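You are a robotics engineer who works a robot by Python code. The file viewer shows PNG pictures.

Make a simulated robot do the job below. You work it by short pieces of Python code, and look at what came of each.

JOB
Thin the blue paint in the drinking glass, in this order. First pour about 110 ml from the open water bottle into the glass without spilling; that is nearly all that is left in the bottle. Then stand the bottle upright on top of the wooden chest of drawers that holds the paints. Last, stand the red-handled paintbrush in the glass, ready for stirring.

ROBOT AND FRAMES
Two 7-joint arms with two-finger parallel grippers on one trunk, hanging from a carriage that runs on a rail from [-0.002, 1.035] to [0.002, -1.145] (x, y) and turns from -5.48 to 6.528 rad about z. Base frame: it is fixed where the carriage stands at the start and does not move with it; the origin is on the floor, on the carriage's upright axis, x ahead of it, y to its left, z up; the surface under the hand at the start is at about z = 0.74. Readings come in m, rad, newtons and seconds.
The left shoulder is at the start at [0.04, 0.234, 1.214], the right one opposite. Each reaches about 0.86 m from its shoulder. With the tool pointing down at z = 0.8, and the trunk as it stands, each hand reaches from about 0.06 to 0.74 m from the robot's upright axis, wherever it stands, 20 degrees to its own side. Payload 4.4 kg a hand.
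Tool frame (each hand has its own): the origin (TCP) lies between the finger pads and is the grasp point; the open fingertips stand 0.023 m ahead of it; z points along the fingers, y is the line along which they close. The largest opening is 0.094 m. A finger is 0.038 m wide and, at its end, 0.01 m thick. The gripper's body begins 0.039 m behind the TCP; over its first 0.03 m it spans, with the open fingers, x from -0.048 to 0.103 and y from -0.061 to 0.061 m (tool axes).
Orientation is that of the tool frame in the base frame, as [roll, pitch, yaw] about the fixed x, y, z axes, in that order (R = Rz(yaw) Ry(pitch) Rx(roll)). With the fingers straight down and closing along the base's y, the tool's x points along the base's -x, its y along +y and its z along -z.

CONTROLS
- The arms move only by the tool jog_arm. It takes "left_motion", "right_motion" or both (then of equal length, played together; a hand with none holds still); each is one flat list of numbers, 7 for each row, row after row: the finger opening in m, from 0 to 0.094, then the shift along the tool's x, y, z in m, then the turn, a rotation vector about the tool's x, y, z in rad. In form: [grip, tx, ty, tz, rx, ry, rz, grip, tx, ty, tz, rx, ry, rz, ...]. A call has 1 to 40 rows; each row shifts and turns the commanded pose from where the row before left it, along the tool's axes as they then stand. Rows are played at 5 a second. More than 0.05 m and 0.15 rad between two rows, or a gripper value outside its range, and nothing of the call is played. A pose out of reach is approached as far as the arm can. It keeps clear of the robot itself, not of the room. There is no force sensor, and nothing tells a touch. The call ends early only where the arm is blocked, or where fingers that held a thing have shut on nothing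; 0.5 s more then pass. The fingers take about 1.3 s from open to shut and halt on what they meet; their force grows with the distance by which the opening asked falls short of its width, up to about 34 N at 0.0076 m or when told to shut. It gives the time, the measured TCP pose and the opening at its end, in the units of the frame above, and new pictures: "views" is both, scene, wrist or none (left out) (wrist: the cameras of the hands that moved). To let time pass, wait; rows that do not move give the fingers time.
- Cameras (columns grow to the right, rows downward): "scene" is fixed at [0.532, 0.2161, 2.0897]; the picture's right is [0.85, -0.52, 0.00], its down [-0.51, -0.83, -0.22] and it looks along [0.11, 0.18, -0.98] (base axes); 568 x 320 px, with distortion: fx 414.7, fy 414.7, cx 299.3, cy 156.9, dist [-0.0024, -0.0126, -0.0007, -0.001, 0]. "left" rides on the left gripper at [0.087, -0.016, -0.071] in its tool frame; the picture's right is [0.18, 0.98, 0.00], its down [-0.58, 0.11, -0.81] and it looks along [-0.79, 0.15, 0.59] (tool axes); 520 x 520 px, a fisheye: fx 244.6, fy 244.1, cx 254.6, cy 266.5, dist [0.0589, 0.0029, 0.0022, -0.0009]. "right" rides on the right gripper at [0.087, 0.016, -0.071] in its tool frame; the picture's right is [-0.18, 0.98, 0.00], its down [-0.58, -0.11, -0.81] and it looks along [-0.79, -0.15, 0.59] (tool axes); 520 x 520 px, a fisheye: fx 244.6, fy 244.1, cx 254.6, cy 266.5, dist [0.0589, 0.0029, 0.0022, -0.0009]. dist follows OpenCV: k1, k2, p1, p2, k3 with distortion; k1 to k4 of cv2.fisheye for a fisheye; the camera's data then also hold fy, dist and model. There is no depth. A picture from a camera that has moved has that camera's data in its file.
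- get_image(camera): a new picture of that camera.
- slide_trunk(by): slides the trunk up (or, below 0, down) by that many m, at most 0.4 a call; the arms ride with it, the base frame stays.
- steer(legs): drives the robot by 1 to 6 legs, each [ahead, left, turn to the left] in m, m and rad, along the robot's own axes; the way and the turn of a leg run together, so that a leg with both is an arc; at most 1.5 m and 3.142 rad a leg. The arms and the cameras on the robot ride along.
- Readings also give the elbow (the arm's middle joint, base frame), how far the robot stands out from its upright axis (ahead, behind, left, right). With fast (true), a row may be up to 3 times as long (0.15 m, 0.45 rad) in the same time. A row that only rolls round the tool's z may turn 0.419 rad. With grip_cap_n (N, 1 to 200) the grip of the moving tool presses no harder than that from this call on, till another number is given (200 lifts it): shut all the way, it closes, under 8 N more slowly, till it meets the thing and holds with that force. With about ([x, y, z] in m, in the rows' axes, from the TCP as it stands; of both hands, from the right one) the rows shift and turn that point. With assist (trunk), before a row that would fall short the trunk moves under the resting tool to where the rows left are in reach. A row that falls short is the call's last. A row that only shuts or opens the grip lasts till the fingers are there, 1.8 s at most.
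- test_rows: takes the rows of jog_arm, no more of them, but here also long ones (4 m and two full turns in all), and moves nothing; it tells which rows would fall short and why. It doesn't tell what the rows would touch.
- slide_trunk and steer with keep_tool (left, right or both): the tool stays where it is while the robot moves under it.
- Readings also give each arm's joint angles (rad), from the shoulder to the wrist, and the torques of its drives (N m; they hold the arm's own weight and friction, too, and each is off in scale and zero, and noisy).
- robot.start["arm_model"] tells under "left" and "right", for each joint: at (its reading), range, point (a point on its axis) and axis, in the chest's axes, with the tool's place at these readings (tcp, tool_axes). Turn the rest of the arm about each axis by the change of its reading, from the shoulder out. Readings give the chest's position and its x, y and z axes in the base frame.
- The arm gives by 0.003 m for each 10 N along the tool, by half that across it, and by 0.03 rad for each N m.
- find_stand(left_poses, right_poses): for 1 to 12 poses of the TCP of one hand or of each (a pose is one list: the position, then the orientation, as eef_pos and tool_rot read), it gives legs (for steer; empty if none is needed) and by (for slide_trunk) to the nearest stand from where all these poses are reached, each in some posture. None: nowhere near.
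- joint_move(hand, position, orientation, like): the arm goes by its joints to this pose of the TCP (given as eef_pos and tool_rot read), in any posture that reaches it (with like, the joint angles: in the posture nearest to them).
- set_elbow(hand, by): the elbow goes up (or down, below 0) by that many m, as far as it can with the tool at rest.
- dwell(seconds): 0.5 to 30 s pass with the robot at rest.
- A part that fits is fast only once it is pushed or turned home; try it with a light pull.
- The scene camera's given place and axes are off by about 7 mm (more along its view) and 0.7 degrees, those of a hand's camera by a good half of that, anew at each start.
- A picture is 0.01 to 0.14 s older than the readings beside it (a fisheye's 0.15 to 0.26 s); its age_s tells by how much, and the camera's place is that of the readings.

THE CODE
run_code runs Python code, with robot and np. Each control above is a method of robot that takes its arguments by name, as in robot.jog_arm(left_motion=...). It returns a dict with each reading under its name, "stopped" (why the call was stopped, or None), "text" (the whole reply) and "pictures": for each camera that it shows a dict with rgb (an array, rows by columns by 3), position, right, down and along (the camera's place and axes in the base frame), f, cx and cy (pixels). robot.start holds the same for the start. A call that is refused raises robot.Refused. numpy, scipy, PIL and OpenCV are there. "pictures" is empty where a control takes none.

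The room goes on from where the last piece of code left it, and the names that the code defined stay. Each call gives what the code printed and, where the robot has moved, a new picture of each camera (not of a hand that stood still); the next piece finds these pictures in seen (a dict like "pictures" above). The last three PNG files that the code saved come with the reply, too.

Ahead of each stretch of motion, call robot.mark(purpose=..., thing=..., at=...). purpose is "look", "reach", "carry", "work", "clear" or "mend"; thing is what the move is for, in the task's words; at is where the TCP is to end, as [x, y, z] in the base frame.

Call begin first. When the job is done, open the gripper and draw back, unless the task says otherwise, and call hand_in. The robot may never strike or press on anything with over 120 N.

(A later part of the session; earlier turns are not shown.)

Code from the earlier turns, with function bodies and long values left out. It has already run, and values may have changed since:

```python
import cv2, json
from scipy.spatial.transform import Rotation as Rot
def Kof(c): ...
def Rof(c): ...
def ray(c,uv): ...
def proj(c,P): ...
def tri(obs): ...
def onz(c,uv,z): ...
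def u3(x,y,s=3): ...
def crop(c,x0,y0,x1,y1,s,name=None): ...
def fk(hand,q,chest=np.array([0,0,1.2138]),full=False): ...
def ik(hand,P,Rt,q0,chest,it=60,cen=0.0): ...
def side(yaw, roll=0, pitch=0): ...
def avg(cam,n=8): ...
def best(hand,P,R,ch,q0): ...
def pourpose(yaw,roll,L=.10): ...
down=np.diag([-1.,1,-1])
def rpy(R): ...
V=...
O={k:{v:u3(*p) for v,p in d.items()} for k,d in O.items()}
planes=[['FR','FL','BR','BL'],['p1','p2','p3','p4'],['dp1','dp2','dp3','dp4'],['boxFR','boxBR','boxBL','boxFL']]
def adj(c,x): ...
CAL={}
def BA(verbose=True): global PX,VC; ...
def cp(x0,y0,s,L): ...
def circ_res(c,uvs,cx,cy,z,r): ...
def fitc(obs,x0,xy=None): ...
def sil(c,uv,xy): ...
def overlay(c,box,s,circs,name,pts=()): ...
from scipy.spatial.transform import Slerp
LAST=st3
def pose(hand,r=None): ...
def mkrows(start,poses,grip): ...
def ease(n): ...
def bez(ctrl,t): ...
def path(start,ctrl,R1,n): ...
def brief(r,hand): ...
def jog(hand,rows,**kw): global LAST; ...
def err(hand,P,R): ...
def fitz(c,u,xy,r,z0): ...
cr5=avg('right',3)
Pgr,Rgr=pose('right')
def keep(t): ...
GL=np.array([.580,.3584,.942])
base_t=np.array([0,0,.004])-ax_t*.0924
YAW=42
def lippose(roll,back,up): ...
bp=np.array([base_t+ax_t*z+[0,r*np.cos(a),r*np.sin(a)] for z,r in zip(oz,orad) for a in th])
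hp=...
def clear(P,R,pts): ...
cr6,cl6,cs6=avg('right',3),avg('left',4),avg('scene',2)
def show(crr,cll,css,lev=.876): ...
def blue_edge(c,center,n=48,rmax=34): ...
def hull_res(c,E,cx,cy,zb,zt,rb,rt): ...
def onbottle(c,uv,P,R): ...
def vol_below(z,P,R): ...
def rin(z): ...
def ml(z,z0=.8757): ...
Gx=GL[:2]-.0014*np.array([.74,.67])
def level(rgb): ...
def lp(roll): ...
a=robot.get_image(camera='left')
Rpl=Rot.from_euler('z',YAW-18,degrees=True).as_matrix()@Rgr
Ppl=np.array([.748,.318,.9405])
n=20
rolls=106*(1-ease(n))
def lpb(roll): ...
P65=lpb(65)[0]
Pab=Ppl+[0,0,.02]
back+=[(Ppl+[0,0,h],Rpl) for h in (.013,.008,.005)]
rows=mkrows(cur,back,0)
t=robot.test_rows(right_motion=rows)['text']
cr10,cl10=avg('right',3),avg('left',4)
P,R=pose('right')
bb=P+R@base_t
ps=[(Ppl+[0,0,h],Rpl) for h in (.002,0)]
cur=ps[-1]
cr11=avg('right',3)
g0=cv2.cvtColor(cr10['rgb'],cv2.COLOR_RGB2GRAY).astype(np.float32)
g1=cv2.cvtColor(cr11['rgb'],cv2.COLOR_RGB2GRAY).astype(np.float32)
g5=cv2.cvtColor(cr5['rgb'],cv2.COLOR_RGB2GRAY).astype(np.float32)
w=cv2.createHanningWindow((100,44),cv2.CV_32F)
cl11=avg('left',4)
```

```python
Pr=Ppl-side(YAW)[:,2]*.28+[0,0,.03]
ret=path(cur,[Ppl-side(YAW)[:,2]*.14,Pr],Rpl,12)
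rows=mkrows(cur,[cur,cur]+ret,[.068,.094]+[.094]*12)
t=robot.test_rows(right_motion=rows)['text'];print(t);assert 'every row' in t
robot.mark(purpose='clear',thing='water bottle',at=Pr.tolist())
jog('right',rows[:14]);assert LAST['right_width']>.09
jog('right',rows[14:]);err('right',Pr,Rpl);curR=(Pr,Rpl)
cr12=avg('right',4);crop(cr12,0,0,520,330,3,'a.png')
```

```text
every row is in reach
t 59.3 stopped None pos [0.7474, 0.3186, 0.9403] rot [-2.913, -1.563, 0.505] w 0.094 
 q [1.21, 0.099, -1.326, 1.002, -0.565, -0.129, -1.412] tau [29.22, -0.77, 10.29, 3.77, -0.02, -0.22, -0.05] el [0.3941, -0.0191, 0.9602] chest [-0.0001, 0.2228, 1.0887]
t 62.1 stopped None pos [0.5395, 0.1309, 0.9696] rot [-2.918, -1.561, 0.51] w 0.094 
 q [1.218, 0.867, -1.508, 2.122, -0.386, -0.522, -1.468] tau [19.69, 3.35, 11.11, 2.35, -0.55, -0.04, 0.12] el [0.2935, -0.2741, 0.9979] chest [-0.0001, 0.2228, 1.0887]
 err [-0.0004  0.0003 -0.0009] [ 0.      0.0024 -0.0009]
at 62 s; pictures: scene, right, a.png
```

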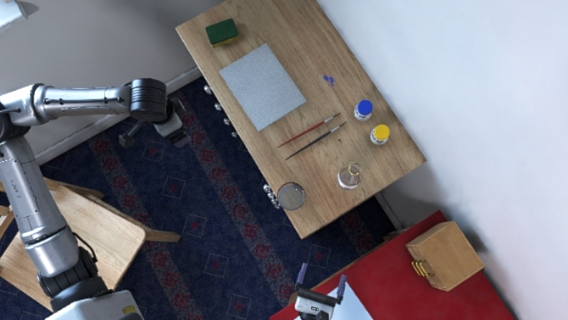

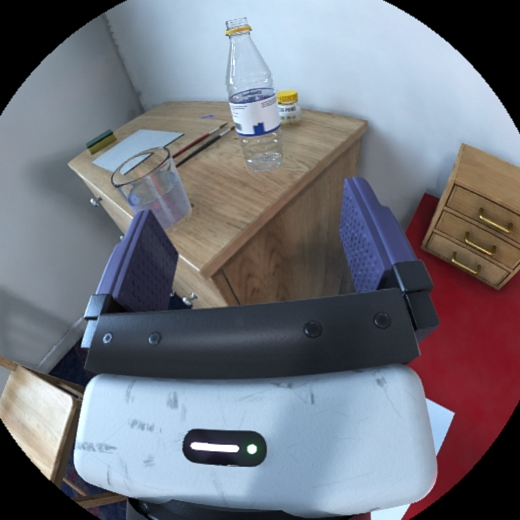

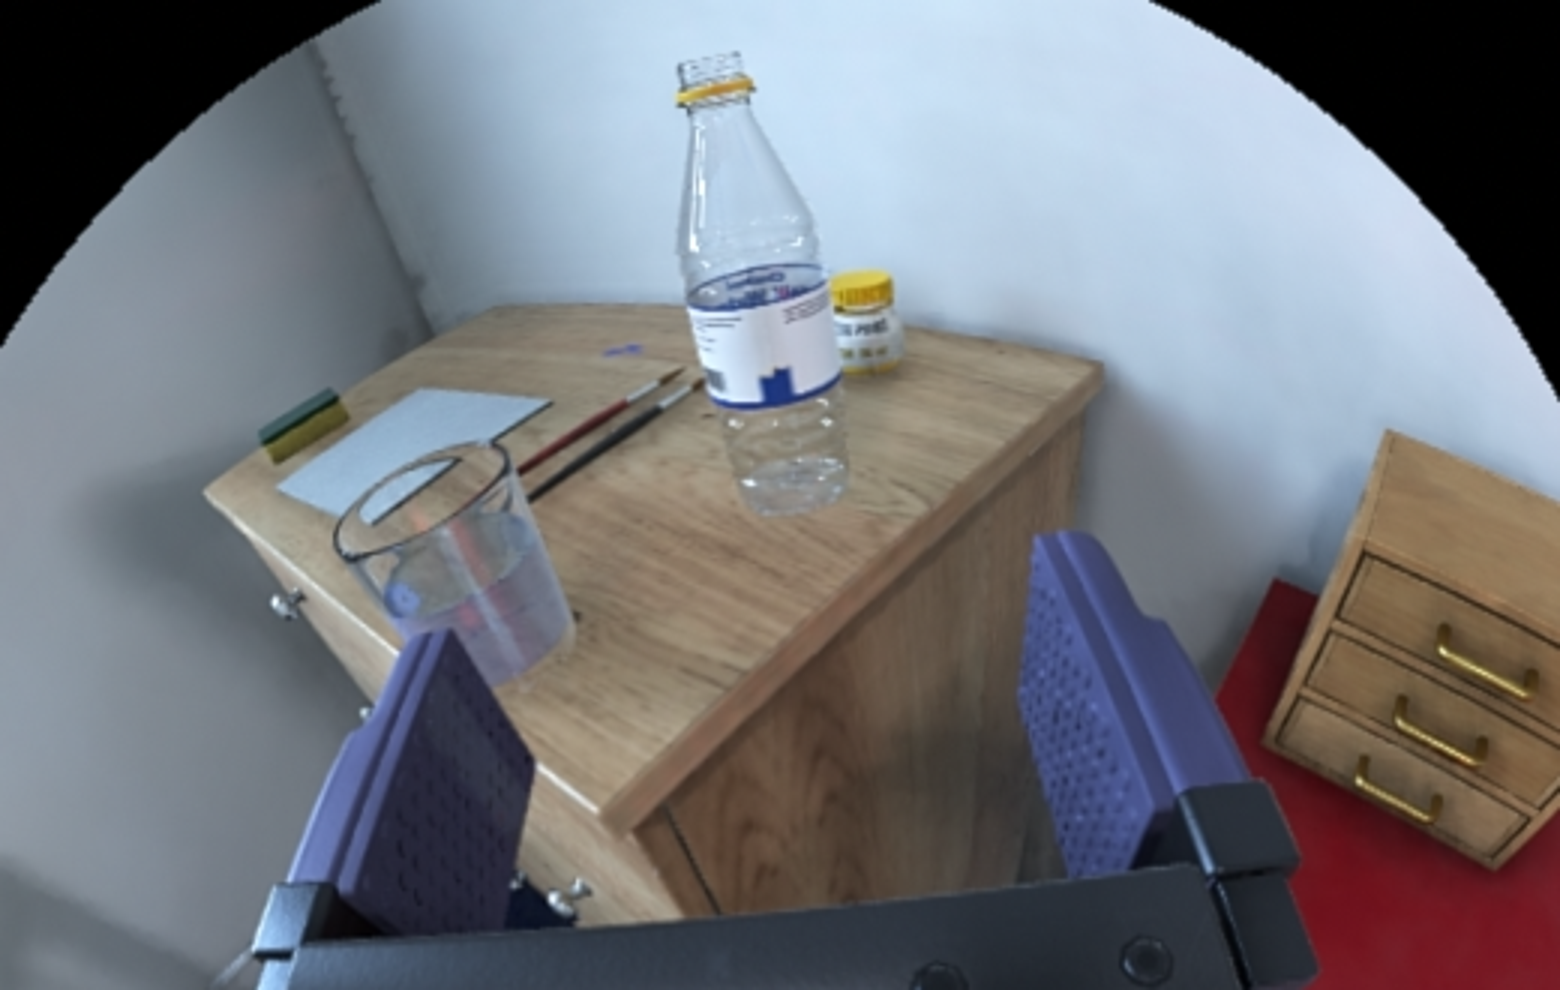

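```python
E_,T_=PX['redend'],PX['redtip'];ub=(T_-E_)/np.linalg.norm(T_-E_);print(np.linalg.norm(T_-E_),ub)
Rb=Rot.from_euler('z',np.arctan2(ub[1],ub[0])).as_matrix()@down
gp=T_-ub*.148;Pb=np.array([gp[0],gp[1],.849+.023+.001]);print(Pb)
stL=pose('left');ql=np.array(LAST['left_joint angles']);ch=np.array(LAST['chest position']);print(stL[0],ql)
Pa=Pb+[-.01,0,.075]
ps=path(stL,[Pa+[-.03,0,.10],Pa],Rb,14)
def longrows(start,poses,g):
    P,R=start;o=[]
    for p,Rn in poses: o+=[g,*(R.T@(p-P)),*Rot.from_matrix(R.T@Rn).as_rotvec()];P,R=p,Rn
    return [float(v) for v in o]
more=[(Pb,Rb),(Pb+[0,0,.1],Rb),(np.array([.58,.33,1.11]),side(-90,0,25)),(np.array([.58,.315,.99]),side(-90,0,36))]
print(robot.test_rows(left_motion=longrows(stL,ps+more,.03))['text'])
qa,e,el=best('left',Pa,Rb,ch,np.array([1.61,.57,-1.52,1.08,1.57,-1.65,.52]));print(qa,e,el)
for t in np.linspace(0,1,11):
    p,R,pts,_=fk('left',ql+(qa-ql)*t,ch,True);print(round(t,1),p.round(3),'z',R[:,2].round(2),'el',pts[3].round(3))
```

```text
0.2244071995295422 [ 0.9988 -0.0394  0.0284]
[0.7019 0.5174 0.873 ]
[0.4155 0.6518 1.0977] [-0.3    2.021  0.487  1.911  2.025 -1.564  0.517]
left hand would fall short: row 9, 10, 11, 12, 13, 14, 15, 16, 17, 18 (row 9: joint 1, 2 at its end (1 is at the shoulder); short by 0.004 m and 0.0 rad; another posture of the arm reaches the last pose; with assist the robot looks for a place from which the rows are in reach)
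[ 1.5552  0.5176 -1.4548  0.9224  1.4944 -1.6486  0.3614] 2.0637839309918673e-05 [0.3808 0.6154 1.0869]
0.0 [0.416 0.652 1.099] z [ 0. -0. -1.] el [0.118 0.788 1.249]
0.1 [0.41  0.724 1.082] z [ 0.06 -0.09 -0.99] el [0.083 0.812 1.204]
0.2 [0.406 0.776 1.044] z [ 0.1  -0.19 -0.98] el [0.067 0.827 1.15 ]
0.3 [0.413 0.802 0.992] z [ 0.12 -0.29 -0.95] el [0.071 0.832 1.093]
0.4 [0.436 0.8   0.937] z [ 0.11 -0.38 -0.92] el [0.095 0.826 1.043]
0.5 [0.472 0.773 0.89 ] z [ 0.08 -0.44 -0.89] el [0.136 0.81  1.004]
0.6 [0.518 0.727 0.859] z [ 0.02 -0.46 -0.89] el [0.188 0.785 0.982]
0.7 [0.567 0.671 0.849] z [-0.03 -0.43 -0.9 ] el [0.246 0.752 0.98 ]
0.8 [0.614 0.613 0.861] z [-0.07 -0.34 -0.94] el [0.301 0.712 0.999]
0.9 [0.656 0.561 0.894] z [-0.06 -0.2  -0.98] el [0.348 0.666 1.036]
1.0 [0.692 0.517 0.948] z [ 0. -0. -1.] el [0.381 0.615 1.087]
at 62 s; pictures: scene
```

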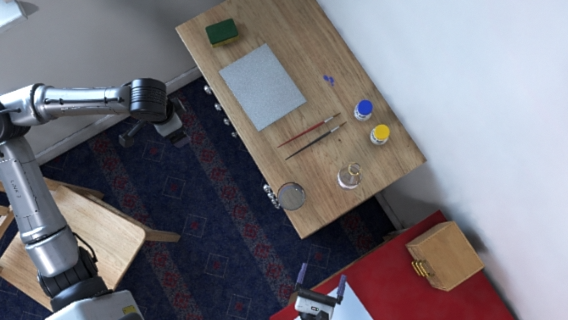

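```python
for Pt in ([.68,.518,1.0],[.67,.52,1.05],[.66,.52,1.10],[.62,.55,1.10],[.58,.60,1.08],[.6,.58,1.14]):
  for j3 in (-.8,-1.2,-1.5,-1.9):
    q=qa.copy()
    for _ in range(25):
        q[2]=j3; q,e,p=ik('left',np.array(Pt),Rb,q,ch)
    tr=np.array([fk('left',ql+(q-ql)*t,ch)[0] for t in np.linspace(0,1,21)])
    print(Pt,q.round(2),round(e,4),'lowest',tr[tr[:,2].argmin()].round(3),'sink',round(min(Pt[2],1.098)-tr[:,2].min(),3),'ymax',tr[:,1].max().round(2))
```

```text
[0.68, 0.518, 1.0] [ 1.38  0.45 -0.84  0.98  1.03 -1.99  0.31] 0.0 lowest [0.559 0.721 0.9  ] sink 0.1 ymax 0.83
[0.68, 0.518, 1.0] [ 1.52  0.52 -1.2   0.98  1.34 -1.83  0.38] 0.0 lowest [0.562 0.691 0.894] sink 0.106 ymax 0.81
[0.68, 0.518, 1.0] [ 1.65  0.55 -1.5   0.98  1.57 -1.7   0.4 ] 0.0 lowest [0.541 0.691 0.884] sink 0.116 ymax 0.8
[0.68, 0.518, 1.0] [ 1.83  0.53 -1.9   0.98  1.86 -1.53  0.37] 0.0 lowest [0.545 0.645 0.865] sink 0.135 ymax 0.78
[0.67, 0.52, 1.05] [ 1.53  0.5  -1.02  1.    1.23 -1.99  0.37] 0.0001 lowest [0.534 0.733 0.926] sink 0.124 ymax 0.81
[0.67, 0.52, 1.05] [ 1.6   0.53 -1.2   1.    1.38 -1.91  0.4 ] 0.0 lowest [0.536 0.718 0.922] sink 0.128 ymax 0.81
[0.67, 0.52, 1.05] [ 1.73  0.56 -1.5   1.    1.6  -1.78  0.41] 0.0 lowest [0.541 0.69  0.913] sink 0.137 ymax 0.79
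[0.67, 0.52, 1.05] [ 1.91  0.54 -1.9   1.    1.89 -1.6   0.38] 0.0 lowest [0.524 0.673 0.894] sink 0.156 ymax 0.78
[0.66, 0.52, 1.1] [ 1.67  0.52 -1.18  0.98  1.39 -1.99  0.4 ] 0.0001 lowest [0.513 0.743 0.947] sink 0.151 ymax 0.81
[0.66, 0.52, 1.1] [ 1.68  0.53 -1.2   0.98  1.41 -1.98  0.4 ] 0.0 lowest [0.513 0.741 0.946] sink 0.152 ymax 0.81
[0.66, 0.52, 1.1] [ 1.81  0.55 -1.5   0.98  1.64 -1.85  0.41] 0.0 lowest [0.518 0.715 0.936] sink 0.162 ymax 0.79
[0.66, 0.52, 1.1] [ 1.99  0.53 -1.9   0.98  1.93 -1.68  0.37] 0.0 lowest [0.526 0.672 0.917] sink 0.181 ymax 0.78
[0.62, 0.55, 1.1] [ 1.68  0.69 -1.22  1.21  1.5  -1.99  0.48] 0.0 lowest [0.484 0.738 0.973] sink 0.125 ymax 0.79
[0.62, 0.55, 1.1] [ 1.68  0.69 -1.22  1.21  1.5  -1.99  0.48] 0.0 lowest [0.484 0.738 0.973] sink 0.125 ymax 0.79
[0.62, 0.55, 1.1] [ 1.82  0.71 -1.5   1.21  1.67 -1.86  0.48] 0.0 lowest [0.49  0.718 0.964] sink 0.134 ymax 0.78
[0.62, 0.55, 1.1] [ 2.04  0.69 -1.9   1.21  1.91 -1.68  0.44] 0.0 lowest [0.501 0.679 0.947] sink 0.151 ymax 0.77
[0.58, 0.6, 1.08] [ 1.61  0.86 -1.18  1.39  1.52 -1.99  0.48] 0.0 lowest [0.47  0.734 0.989] sink 0.091 ymax 0.78
[0.58, 0.6, 1.08] [ 1.62  0.86 -1.2   1.39  1.53 -1.98  0.48] 0.0 lowest [0.471 0.733 0.988] sink 0.092 ymax 0.78
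[0.58, 0.6, 1.08] [ 1.8   0.89 -1.5   1.39  1.67 -1.84  0.48] 0.0 lowest [0.477 0.715 0.98 ] sink 0.1 ymax 0.77
[0.58, 0.6, 1.08] [ 2.05  0.87 -1.9   1.39  1.86 -1.67  0.44] 0.0 lowest [0.471 0.7   0.964] sink 0.116 ymax 0.76
[0.6, 0.58, 1.14] [ 1.83  0.75 -1.37  1.21  1.62 -1.99  0.45] 0.0 lowest [0.477 0.739 0.993] sink 0.105 ymax 0.79
[0.6, 0.58, 1.14] [ 1.83  0.75 -1.37  1.21  1.62 -1.99  0.45] 0.0 lowest [0.477 0.739 0.993] sink 0.105 ymax 0.79
[0.6, 0.58, 1.14] [ 1.9   0.76 -1.5   1.21  1.69 -1.93  0.44] 0.0 lowest [0.481 0.73  0.989] sink 0.109 ymax 0.78
[0.6, 0.58, 1.14] [ 2.11  0.74 -1.9   1.21  1.92 -1.75  0.4 ] 0.0 lowest [0.472 0.715 0.97 ] sink 0.128 ymax 0.77
at 62 s; pictures: none, as the robot has not moved
```

```python
Pt=np.array([.645,.54,1.04]);q=qa.copy()
for _ in range(25):
    q[2]=-1.3; q,e,p=ik('left',Pt,Rb,q,ch)
tr=np.array([fk('left',ql+(q-ql)*t,ch)[0] for t in np.linspace(0,1,21)]);print(q,tr[tr[:,2].argmin()])
robot.mark(purpose='reach',thing='red-handled paintbrush',at=Pt.tolist())
try:
    LAST=robot.joint_move(hand='left',position=Pt.tolist(),orientation=rpy(Rb),like=q.tolist());brief(LAST,'left');err('left',Pt,Rb)
    cl13=avg('left',4);crop(cl13,0,0,520,330,3,'a.png')
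except robot.Refused as ex: print('refused',ex)
```

```text
[ 1.6179  0.6536 -1.3     1.1556  1.4823 -1.8596  0.4546] [0.5166 0.7123 0.9327]
t 66.8 stopped None pos [0.6458, 0.5401, 1.0399] rot [-3.141, 0.002, 3.098] w 0.0941 
 q [1.67, 0.665, -1.401, 1.155, 1.55, -1.81, 0.452] tau [24.2, -2.3, 6.9, -0.65, 0.02, 0.16, -0.39] el [0.3524, 0.663, 1.1232] chest [-0.0, 0.2226, 1.0882]
 err [ 0.0008  0.0001 -0.0001] [-0.0007 -0.002  -0.0041]
at 67 s; pictures: scene, left, a.png
```

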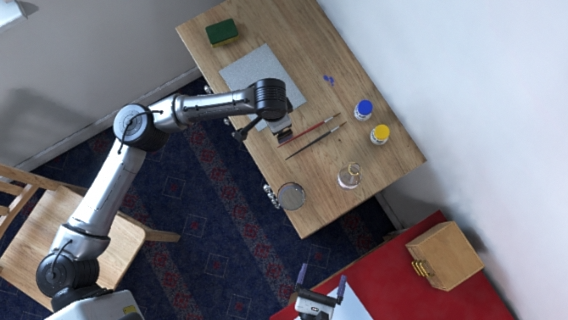

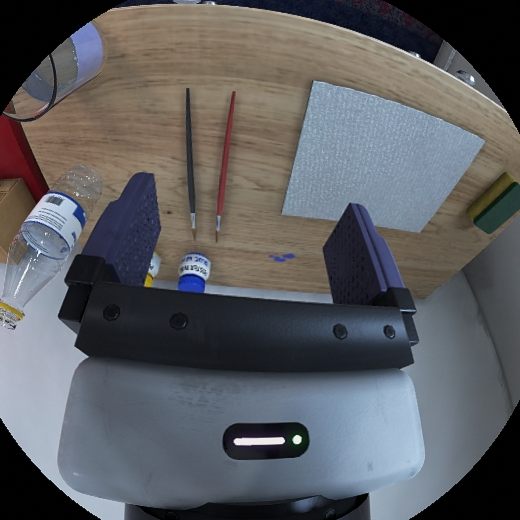

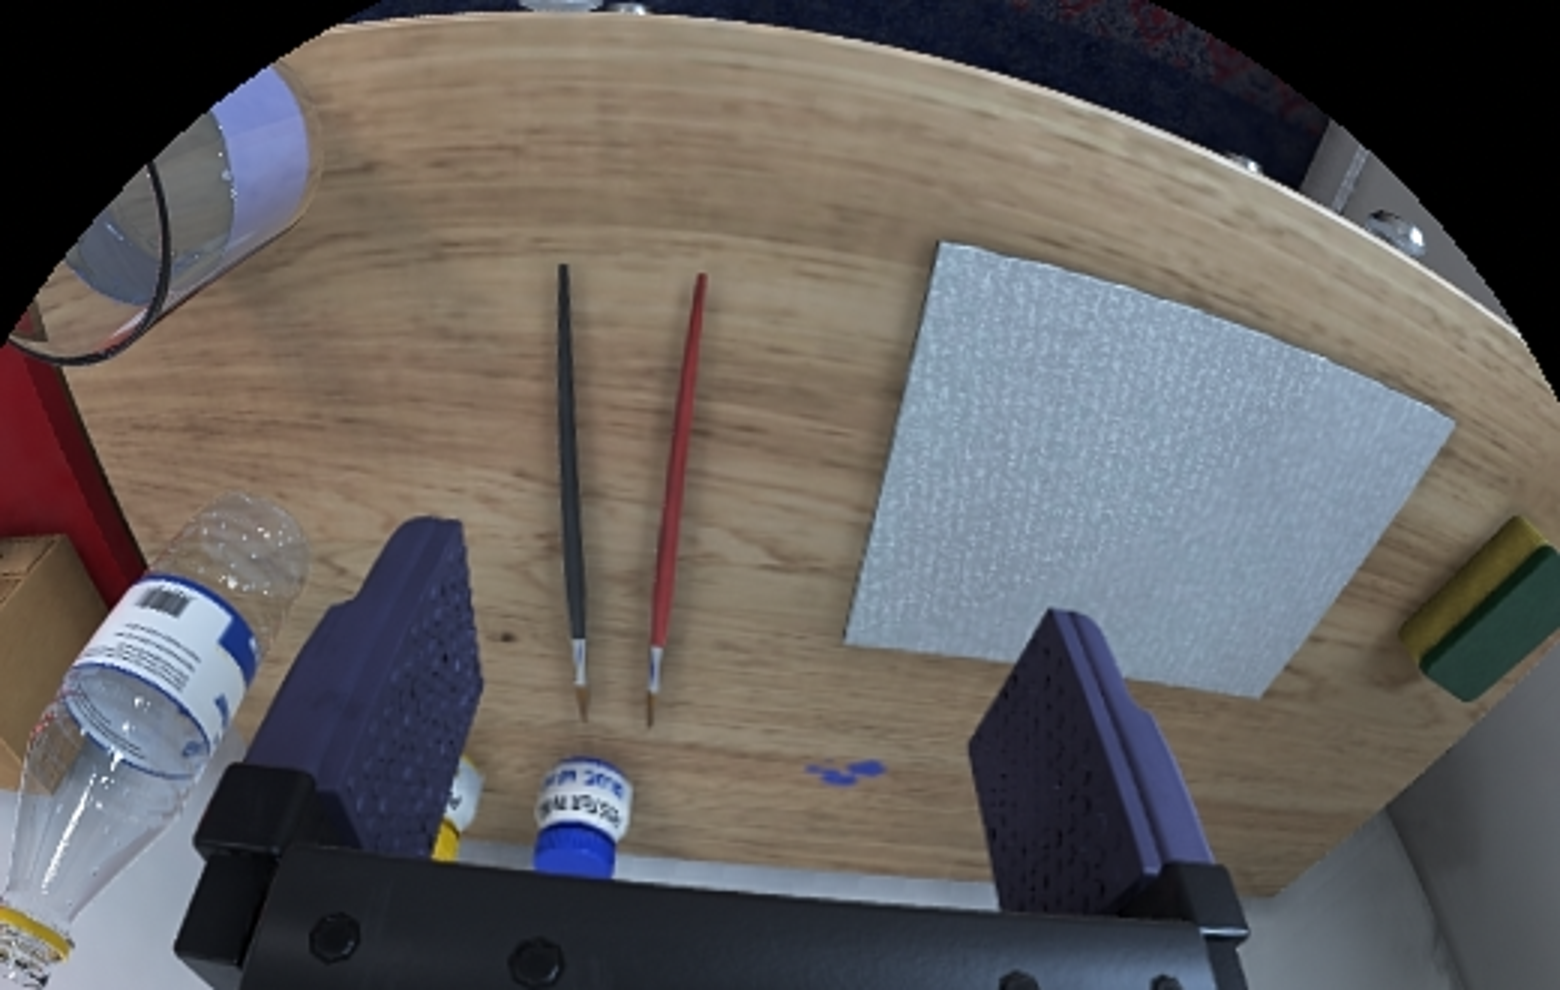

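```python
V['l13']=('left',cl13);V['r12']=('right',cr12)
for k,p in dict(redend=(702,273),redtip=(649,729),blkend=(563,264),blktip=(585,722),p1=(940,241),p2=(846,644),p3=(1456,423),p4=(1261,697),knot=(506,637)).items(): O[k]['l13']=u3(*p)
for k,p in dict(FR=(601,811),FL=(203,490),BR=(1103,364),BL=(496,305),p2=(552,400),p3=(276,488),p4=(419,388),redtip=(686,367),boxFL=(1354,534),boxBL=(1388,429)).items(): O[k]['r12']=u3(*p)
BA(False)
for k in ('redend','redtip','knot','FR','p1'): print(k,PX[k])
E_,T_=PX['redend'],PX['redtip'];ub=(T_-E_)/np.linalg.norm(T_-E_)
Rb=Rot.from_euler('z',np.arctan2(ub[1],ub[0])).as_matrix()@down
gp=T_-ub*.148;Pb=np.array([gp[0],gp[1],.849+.023+.001]);print(Pb)
Pa=Pb+[0,0,.02];stL=pose('left')
ps=path(stL,[Pa+[0,0,.08],Pa],Rb,10)
more=[(Pb,Rb),(Pb+[0,0,.1],Rb),(np.array([.58,.33,1.11]),side(-90,0,25)),(np.array([.58,.315,.99]),side(-90,0,36))]
t=robot.test_rows(left_motion=longrows(stL,ps+more,.03))['text'];print(t)
assert 'every row' in t
robot.mark(purpose='reach',thing='red-handled paintbrush',at=Pb.tolist())
jog('left',mkrows(stL,ps,np.maximum(.03,np.linspace(.08,0,10))));err('left',Pa,Rb)
cl14,cr14=avg('left',4),avg('right',4);st14=LAST
line=np.array([E_+ub*s for s in np.linspace(0,.2244,12)])
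overlay(adj(cl14,CAL['left']),(130,0,390,320),4,[],'a.png',line)
P,R=pose('left');tips=P+np.array([[x,y,.023] for x in (-.019,.019) for y in (-.025,-.015,.015,.025)])@R.T
overlay(adj(cr14,CAL['right']),(130,90,240,190),10,[],'b.png',np.r_[tips,line])
```

```text
scene [-0.0051  0.0007  0.0013  0.0033 -0.0043  0.0018] [0.0041 0.0038 0.0023 0.0033 0.0034 0.0023]
right [0.0005 0.0024 0.0011 0.0038 0.0068 0.005 ] [0.0006 0.0006 0.0012 0.0014 0.001  0.0016]
left [ 0.0042  0.0007  0.0006 -0.0115 -0.0018  0.0006] [0.001  0.0011 0.0014 0.0021 0.0015 0.0017]
rms 0.6878874467070859
redend [0.6249 0.52   0.8521]
redtip [0.8491 0.5114 0.8585]
knot [0.7999 0.4402 0.8503]
FR [0.5458 0.2485 0.849 ]
p1 [0.6009 0.5932 0.8545]
[0.7013 0.5171 0.873 ]
every row is in reach
t 69.1 stopped None pos [0.6992, 0.5182, 0.8934] rot [3.137, 0.0, 3.103] w 0.0297 
 q [1.457, 0.482, -1.429, 0.848, 1.433, -1.573, 0.321] tau [26.33, -0.38, 5.34, 0.63, 0.01, 0.24, -0.32] el [0.3845, 0.6044, 1.0617] chest [-0.0007, 0.2225, 1.0934]
 err [-0.0021  0.0011  0.0004] [ 0.0046 -0.0002 -0.0002]
at 69 s; pictures: scene, left, a.png, b.png
```

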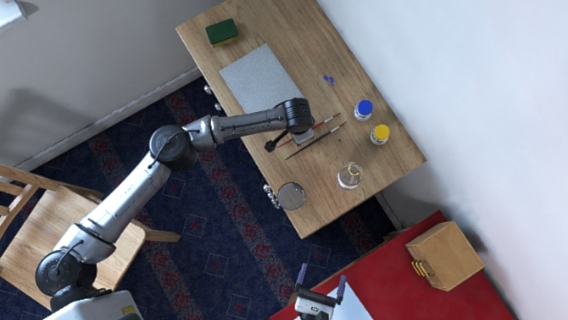

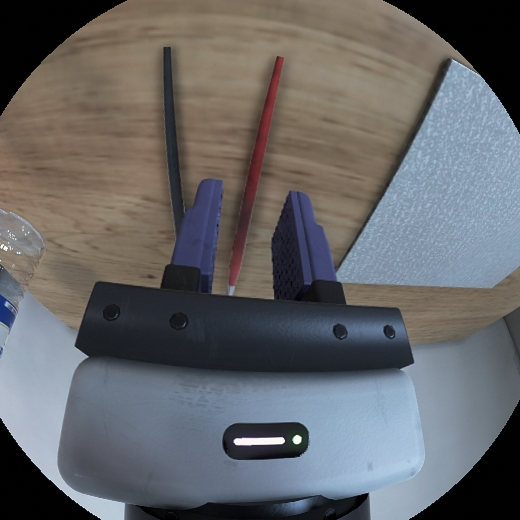

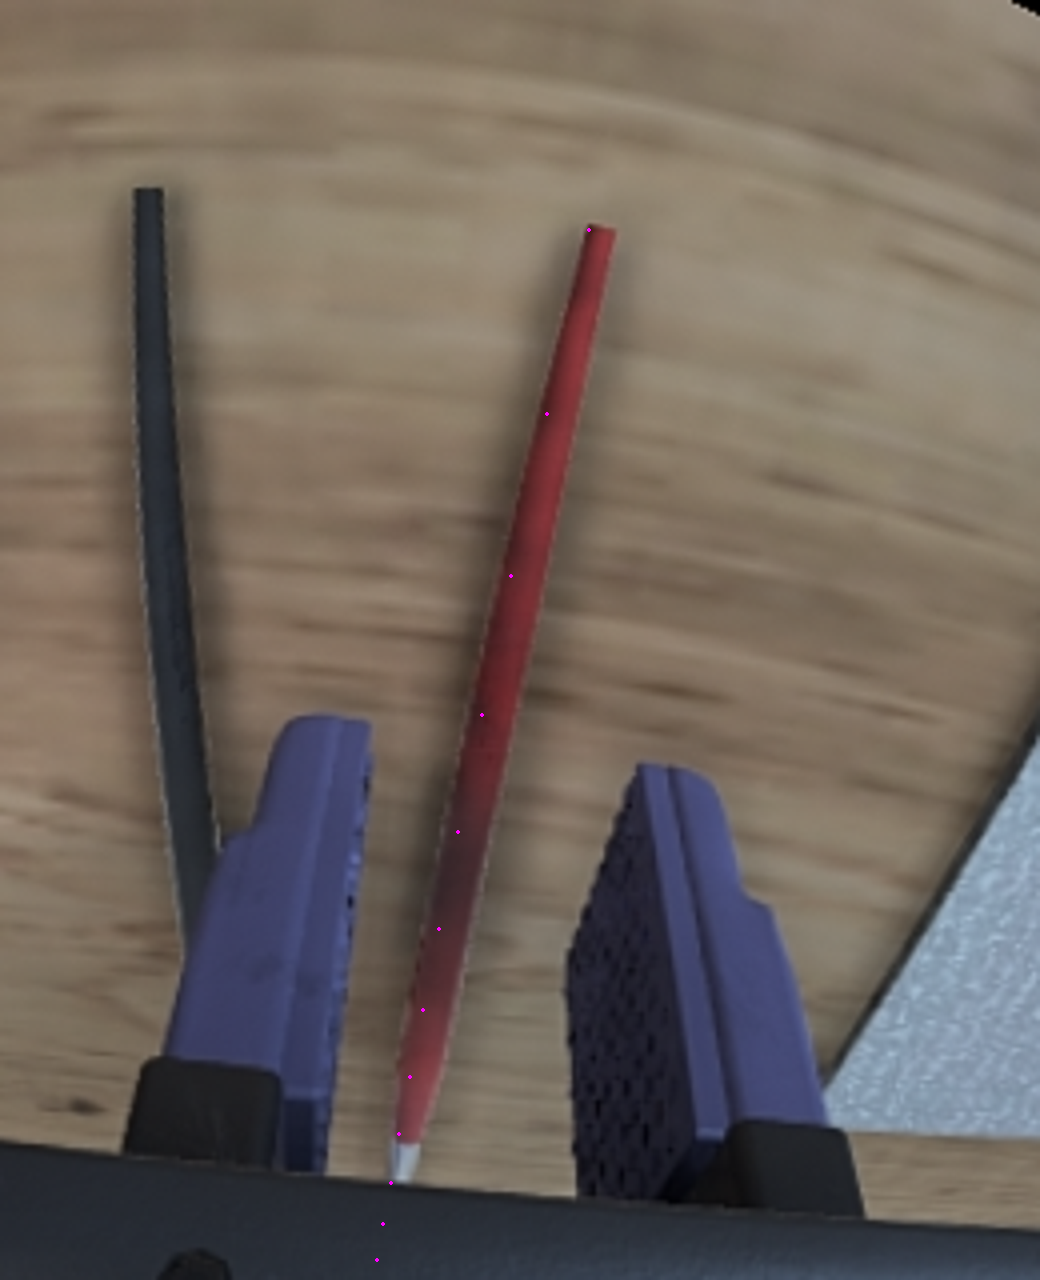

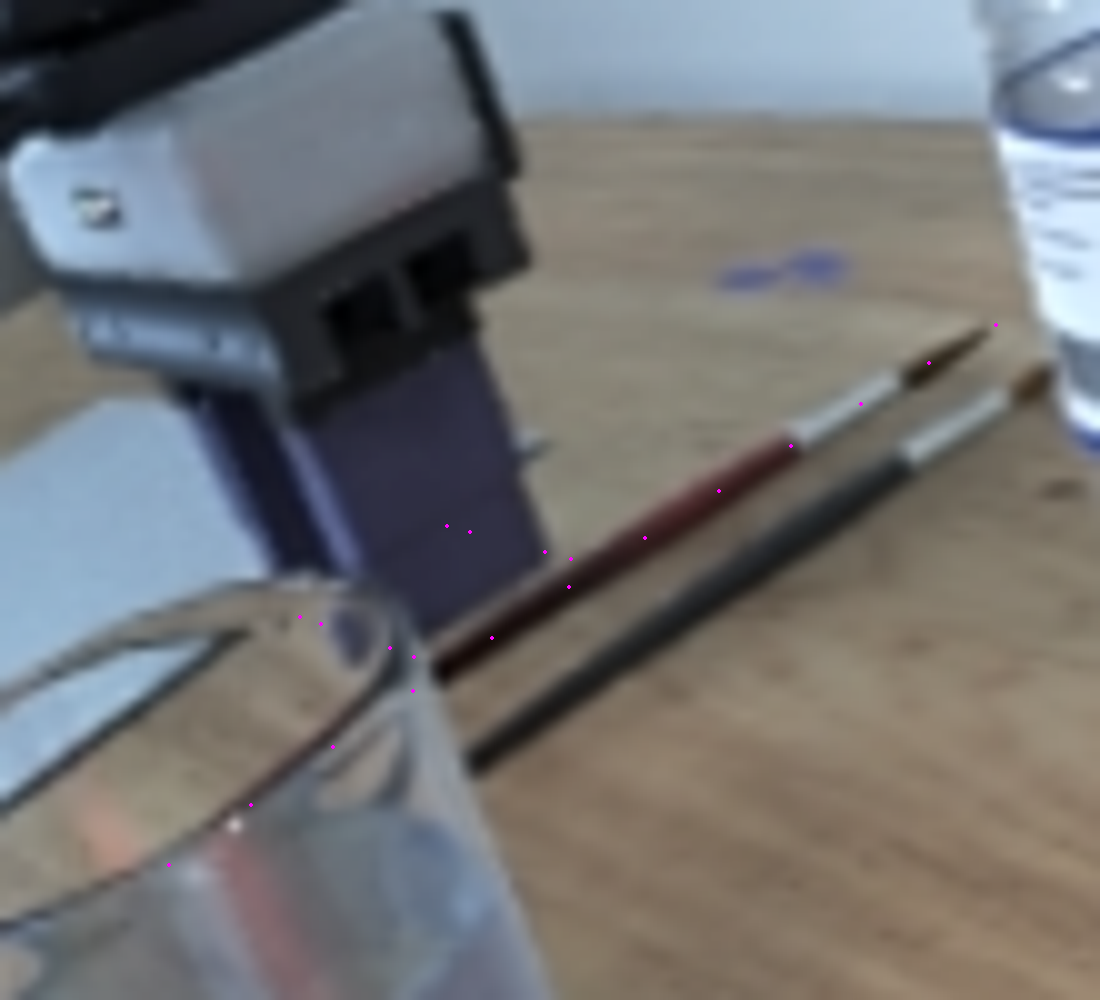

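```python
V['l14']=('left',cl14)
for k,p in dict(redend=(602,227),blkend=(148,188),knot=(81,1105)).items(): O[k]['l14']=cp(130,0,4,[p])[0]
O['redfer']=dict(l14=cp(130,0,4,[(406,1143)])[0],l13=u3(657,647),r12=u3(627,400),r6=u3(418,221))
BA(False)
for k in ('redend','blkend','redfer','redtip','knot','FR','p1'): print(k,PX[k],R.T@(PX[k]-P))
c=VC['l14'];print((proj(c,P+np.array([[.019,-.015,.023],[.019,.015,.023],[-.019,.015,.023]])@R.T)-[130,0]+.5)*4)
for a_,b_ in (((588,227),(617,230)),((513,550),(552,556)),((458,780),(504,787)),((422,950),(467,957)),((402,1060),(442,1065))):
    p1,p2=[onz(c,p,.854) for p in cp(130,0,4,[a_,b_])];print(R.T@((p1+p2)/2-P),np.linalg.norm(p1-p2))
```

```text
scene [-0.0049  0.0008  0.0015  0.0034 -0.0044  0.0018] [0.004  0.0038 0.0022 0.0033 0.0034 0.0023]
right [0.0006 0.0023 0.0013 0.0038 0.0067 0.0052] [0.0006 0.0006 0.0012 0.0014 0.001  0.0016]
left [ 0.0035  0.001   0.0006 -0.0112 -0.0012  0.0009] [0.0009 0.0009 0.0013 0.0019 0.0014 0.0017]
rms 0.6928005039855819
redend [0.625  0.5199 0.8521] [ 0.0742 -0.0014  0.0413]
blkend [0.6252 0.4743 0.852 ] [ 0.0722 -0.0469  0.0412]
redfer [0.7915 0.514  0.8571] [-0.0924 -0.0008  0.0363]
redtip [0.8491 0.5114 0.8584] [-0.1501 -0.0012  0.0349]
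knot [0.7997 0.4403 0.8501] [-0.1035 -0.0742  0.043 ]
FR [0.546  0.2485 0.8489] [ 0.1427 -0.2757  0.0432]
p1 [0.601  0.5931 0.8545] [0.101  0.0709 0.0392]
[[383.0345 731.7271]
 [635.1845 770.6062]
 [561.7446 975.0926]]
[ 0.0742 -0.0015  0.0394] 0.00286271385665631
[ 0.0365 -0.0007  0.0394] 0.004651456718893447
[ 0.0008 -0.0006  0.0394] 0.0065831444493714576
[-0.0356 -0.0005  0.0394] 0.007706859461194928
[-0.0674 -0.0004  0.0394] 0.007839808688319624
at 69 s; pictures: none, as the robot has not moved
```

```python
robot.mark(purpose='reach',thing='red-handled paintbrush',at=(P+R@[0,-.0008,.0187]).tolist())
jog('left',[.026,0,-.0008,.009,0,0,0, .022,0,0,.007,0,0,0, .022,0,0,.0027,0,0,0])
z=LAST['left_eef_pos'][2]
if z<.8758:
    jog('left',[0,0,0,0,0,0,0],grip_cap_n=15)
cl15=avg('left',3);st15=LAST;crop(cl15,130,0,390,320,4,'a.png');crop(avg('right',3),130,90,240,190,10,'b.png')
```

```text
t 70.0 stopped None pos [0.6992, 0.5174, 0.8729] rot [3.137, 0.0, 3.103] w 0.022 
 q [1.429, 0.476, -1.428, 0.843, 1.421, -1.546, 0.319] tau [26.41, -0.34, 5.32, 0.65, 0.08, 0.26, -0.31] el [0.3856, 0.5993, 1.0461] chest [-0.0007, 0.2225, 1.0934]
t 71.5 stopped None pos [0.6991, 0.5174, 0.8728] rot [3.137, 0.0, 3.103] w 0.0055 
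 q [1.428, 0.478, -1.428, 0.843, 1.421, -1.545, 0.319] tau [26.4, -0.71, 5.16, 0.47, 0.07, 0.18, -0.32] el [0.3842, 0.6024, 1.0471] chest [-0.0008, 0.2225, 1.0934]
at 72 s; pictures: scene, left, a.png, b.png
```

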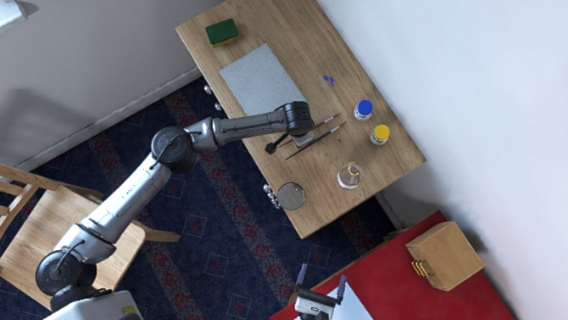

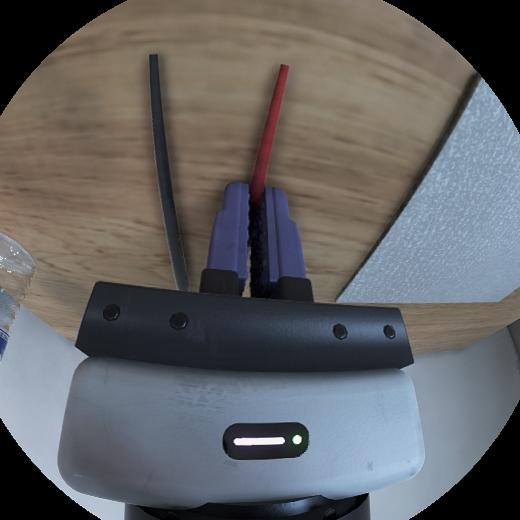

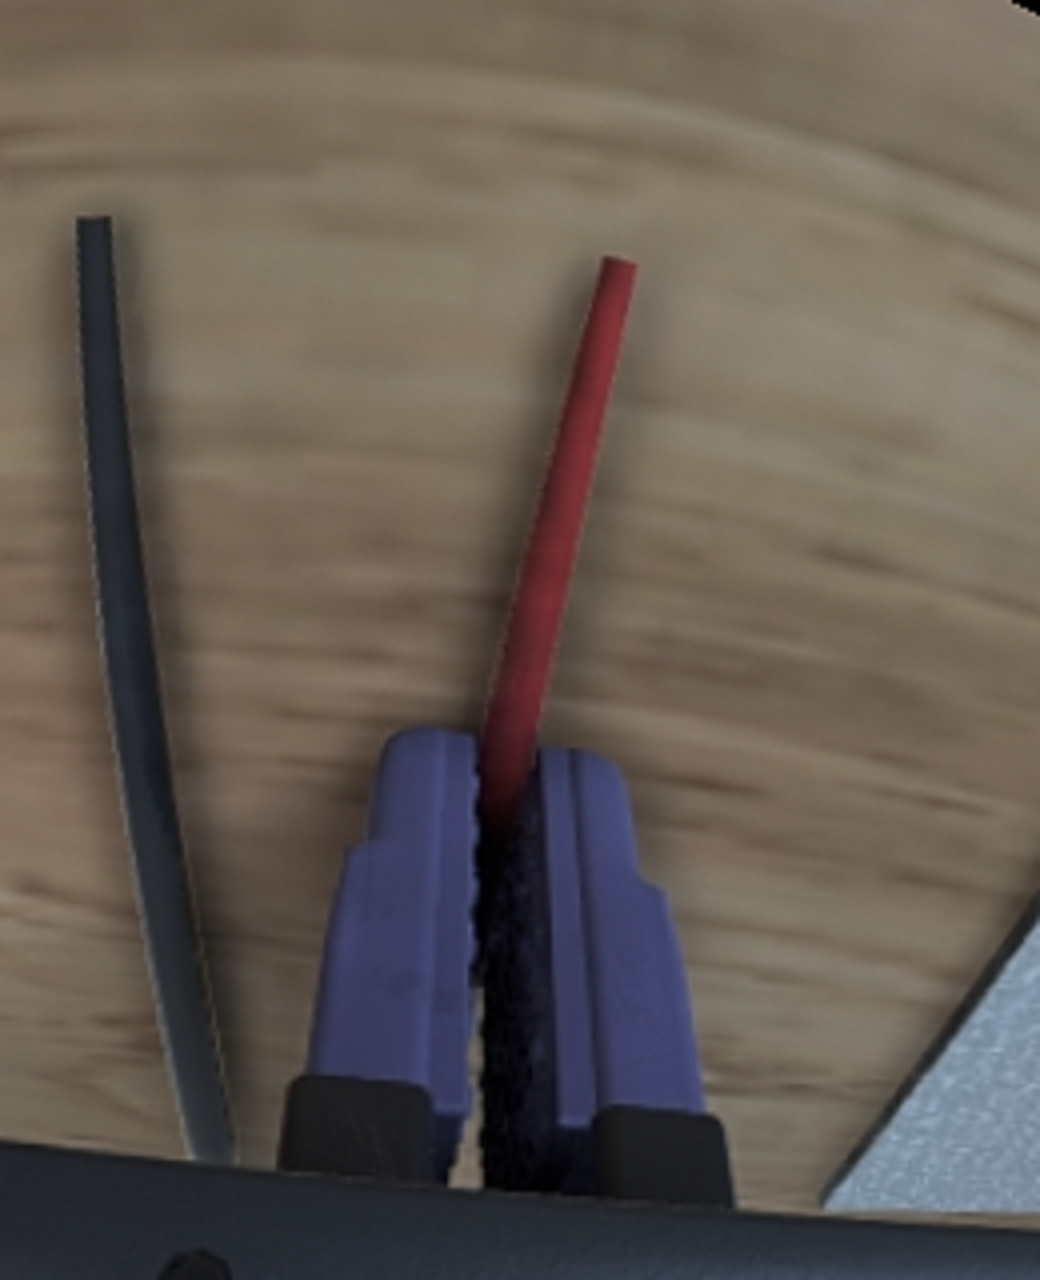

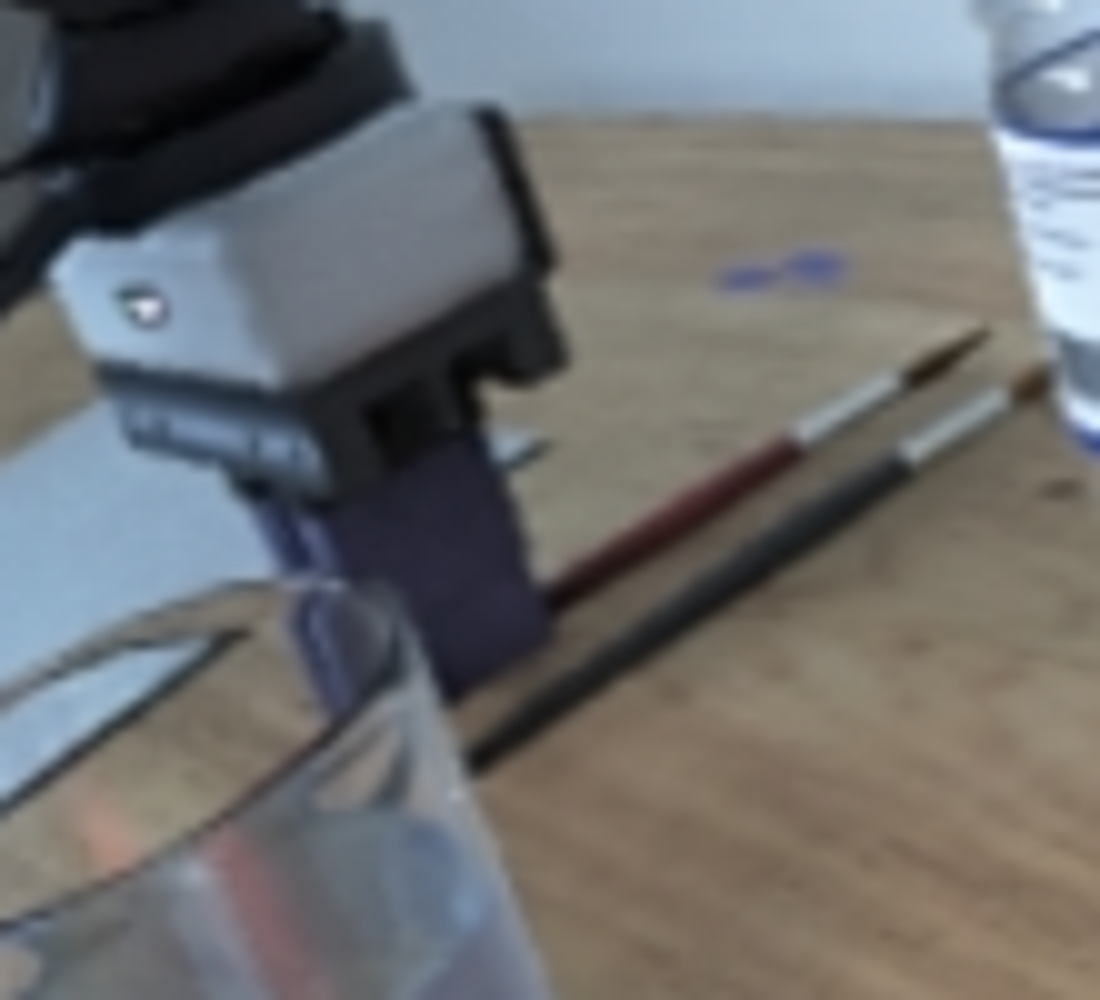

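```python
stL=pose('left');P,R=stL
tip_t=R.T@(PX['redtip']-P);end_t=R.T@(PX['redend']-P);tip_t[1]=0;end_t[1]=0;print(tip_t,end_t)
def tippose(tip,pitch,yaw=-90):
    R=side(yaw,0,pitch);return np.array(tip)-R@tip_t,R
Ph,Rh=tippose([GL[0],GL[1],.962],24)
sl=Slerp([0,1],Rot.from_matrix([R,Rh]));ps=[]
for t in ease(24):
    u=np.clip((t-.06)/.94,0,1)
    ps.append((bez([P,P+[0,0,.17],Ph+[.02,.07,.06],Ph],t),sl(u).as_matrix()))
brp=np.array([tip_t+(end_t-tip_t)*s for s in np.linspace(0,1,30)]);hpl=hp*[1,-1,1]
def dbot(P,R,pts):
    W=P+pts@R.T;return np.hypot(np.maximum(np.linalg.norm(W[:,:2]-[.751,.321],axis=1)-.033,0),np.maximum(W[:,2]-1.062,0)).min().round(3)
for p,R_ in ps: print(p,'tip',(p+R_@tip_t).round(3),clear(p,R_,brp)[:2],clear(p,R_,hpl)[:2],dbot(p,R_,np.r_[brp,hpl]))
rows=mkrows(stL,ps,0);t=robot.test_rows(left_motion=rows)['text'];print(t)
assert 'every row' in t and min(clear(p,R_,brp)[0] for p,R_ in ps)>.015 and min(dbot(p,R_,np.r_[brp,hpl]) for p,R_ in ps)>.04
robot.mark(purpose='carry',thing='red-handled paintbrush, into the drinking glass',at=Ph.tolist())
jog('left',rows);err('left',Ph,Rh);cur=(Ph,Rh);st16=LAST
def showb():
    global crb,clb,csb
    crb,clb,csb=adj(avg('right',3),CAL['right']),adj(avg('left',3),CAL['left']),adj(avg('scene',2),CAL['scene'])
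    P,R=pose('left');L=P+brp[::3].tolist().__add__([end_t.tolist()])@R.T
    overlay(crb,(50,0,230,250),5,[(*GL,.0388),(*GL[:2],.860,.032)],'a.png',L);overlay(csb,(255,150,335,240),10,[(*GL,.0388)],'b.png',L);overlay(clb,(130,0,390,320),3,[],'c.png',L)
showb()
```

```text
[-0.1502  0.      0.0143] [0.0741 0.     0.0207]
[0.6991 0.5174 0.8754] tip [0.849 0.512 0.861] [0.128 0.006] [0.078 0.003] 0.1
[0.699  0.5172 0.8828] tip [0.849 0.512 0.868] [0.128 0.013] [0.078 0.011] 0.1
[0.6986 0.5167 0.8944] tip [0.849 0.511 0.88 ] [0.127 0.025] [0.078 0.022] 0.099
[0.6975 0.5152 0.9097] tip [0.847 0.512 0.893] [0.124 0.041] [0.076 0.037] 0.1
[0.6956 0.5125 0.928 ] tip [0.845 0.518 0.906] [0.116 0.057] [0.077 0.053] 0.101
[0.6925 0.5081 0.9485] tip [0.84  0.522 0.92 ] [0.105 0.071] [0.087 0.071] 0.102
[0.6881 0.5018 0.9704] tip [0.833 0.525 0.934] [0.094 0.085] [0.091 0.09 ] 0.1
[0.6822 0.4933 0.993 ] tip [0.822 0.526 0.948] [0.089 0.099] [0.091 0.11 ] 0.097
[0.675  0.4827 1.0156] tip [0.809 0.524 0.961] [0.094 0.112] [0.098 0.13 ] 0.091
[0.6665 0.4701 1.0372] tip [0.793 0.52  0.972] [0.108 0.123] [0.11  0.149] 0.083
[0.6571 0.4558 1.0573] tip [0.774 0.513 0.982] [0.121 0.133] [0.123 0.168] 0.076
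[0.6471 0.4402 1.0752] tip [0.754 0.503 0.989] [0.129 0.14 ] [0.124 0.185] 0.069
[0.6368 0.4237 1.0904] tip [0.732 0.491 0.994] [0.131 0.145] [0.121 0.2  ] 0.066
[0.6267 0.407  1.1025] tip [0.709 0.477 0.997] [0.125 0.148] [0.123 0.212] 0.066
[0.6171 0.3905 1.1115] tip [0.687 0.461 0.998] [0.113 0.149] [0.128 0.222] 0.07
[0.6084 0.3748 1.1173] tip [0.666 0.444 0.996] [0.096 0.147] [0.135 0.229] 0.074
[0.6008 0.3603 1.1201] tip [0.646 0.428 0.993] [0.075 0.144] [0.139 0.233] 0.078
[0.5945 0.3474 1.1203] tip [0.629 0.412 0.988] [0.056 0.139] [0.142 0.236] 0.082
[0.5895 0.3362 1.1185] tip [0.614 0.397 0.983] [0.041 0.134] [0.142 0.236] 0.085
[0.5857 0.327  1.1154] tip [0.602 0.384 0.977] [0.034 0.128] [0.142 0.235] 0.086
[0.583  0.3198 1.1118] tip [0.592 0.373 0.971] [0.028 0.122] [0.141 0.233] 0.086
[0.5813 0.3146 1.1084] tip [0.585 0.365 0.966] [0.023 0.117] [0.138 0.231] 0.086
[0.5803 0.3115 1.1059] tip [0.581 0.36  0.963] [0.02  0.114] [0.135 0.229] 0.087
[0.58   0.3104 1.105 ] tip [0.58  0.358 0.962] [0.019 0.113] [0.134 0.228] 0.087
every row is in reach
t 76.6 stopped None pos [0.5825, 0.3091, 1.108] rot [3.139, -1.156, -1.56] w 0.006 
 q [1.346, 0.621, -0.981, 1.539, 2.121, -1.124, 2.389] tau [23.46, -0.13, 7.31, 1.0, 0.62, 0.9, -0.39] el [0.354, 0.6553, 1.0409] chest [-0.0008, 0.2224, 1.0937]
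 err [ 0.0025 -0.0013  0.003 ] [-0.0041  0.001   0.0084]
at 77 s; pictures: scene, left, a.png, b.png, c.png
```

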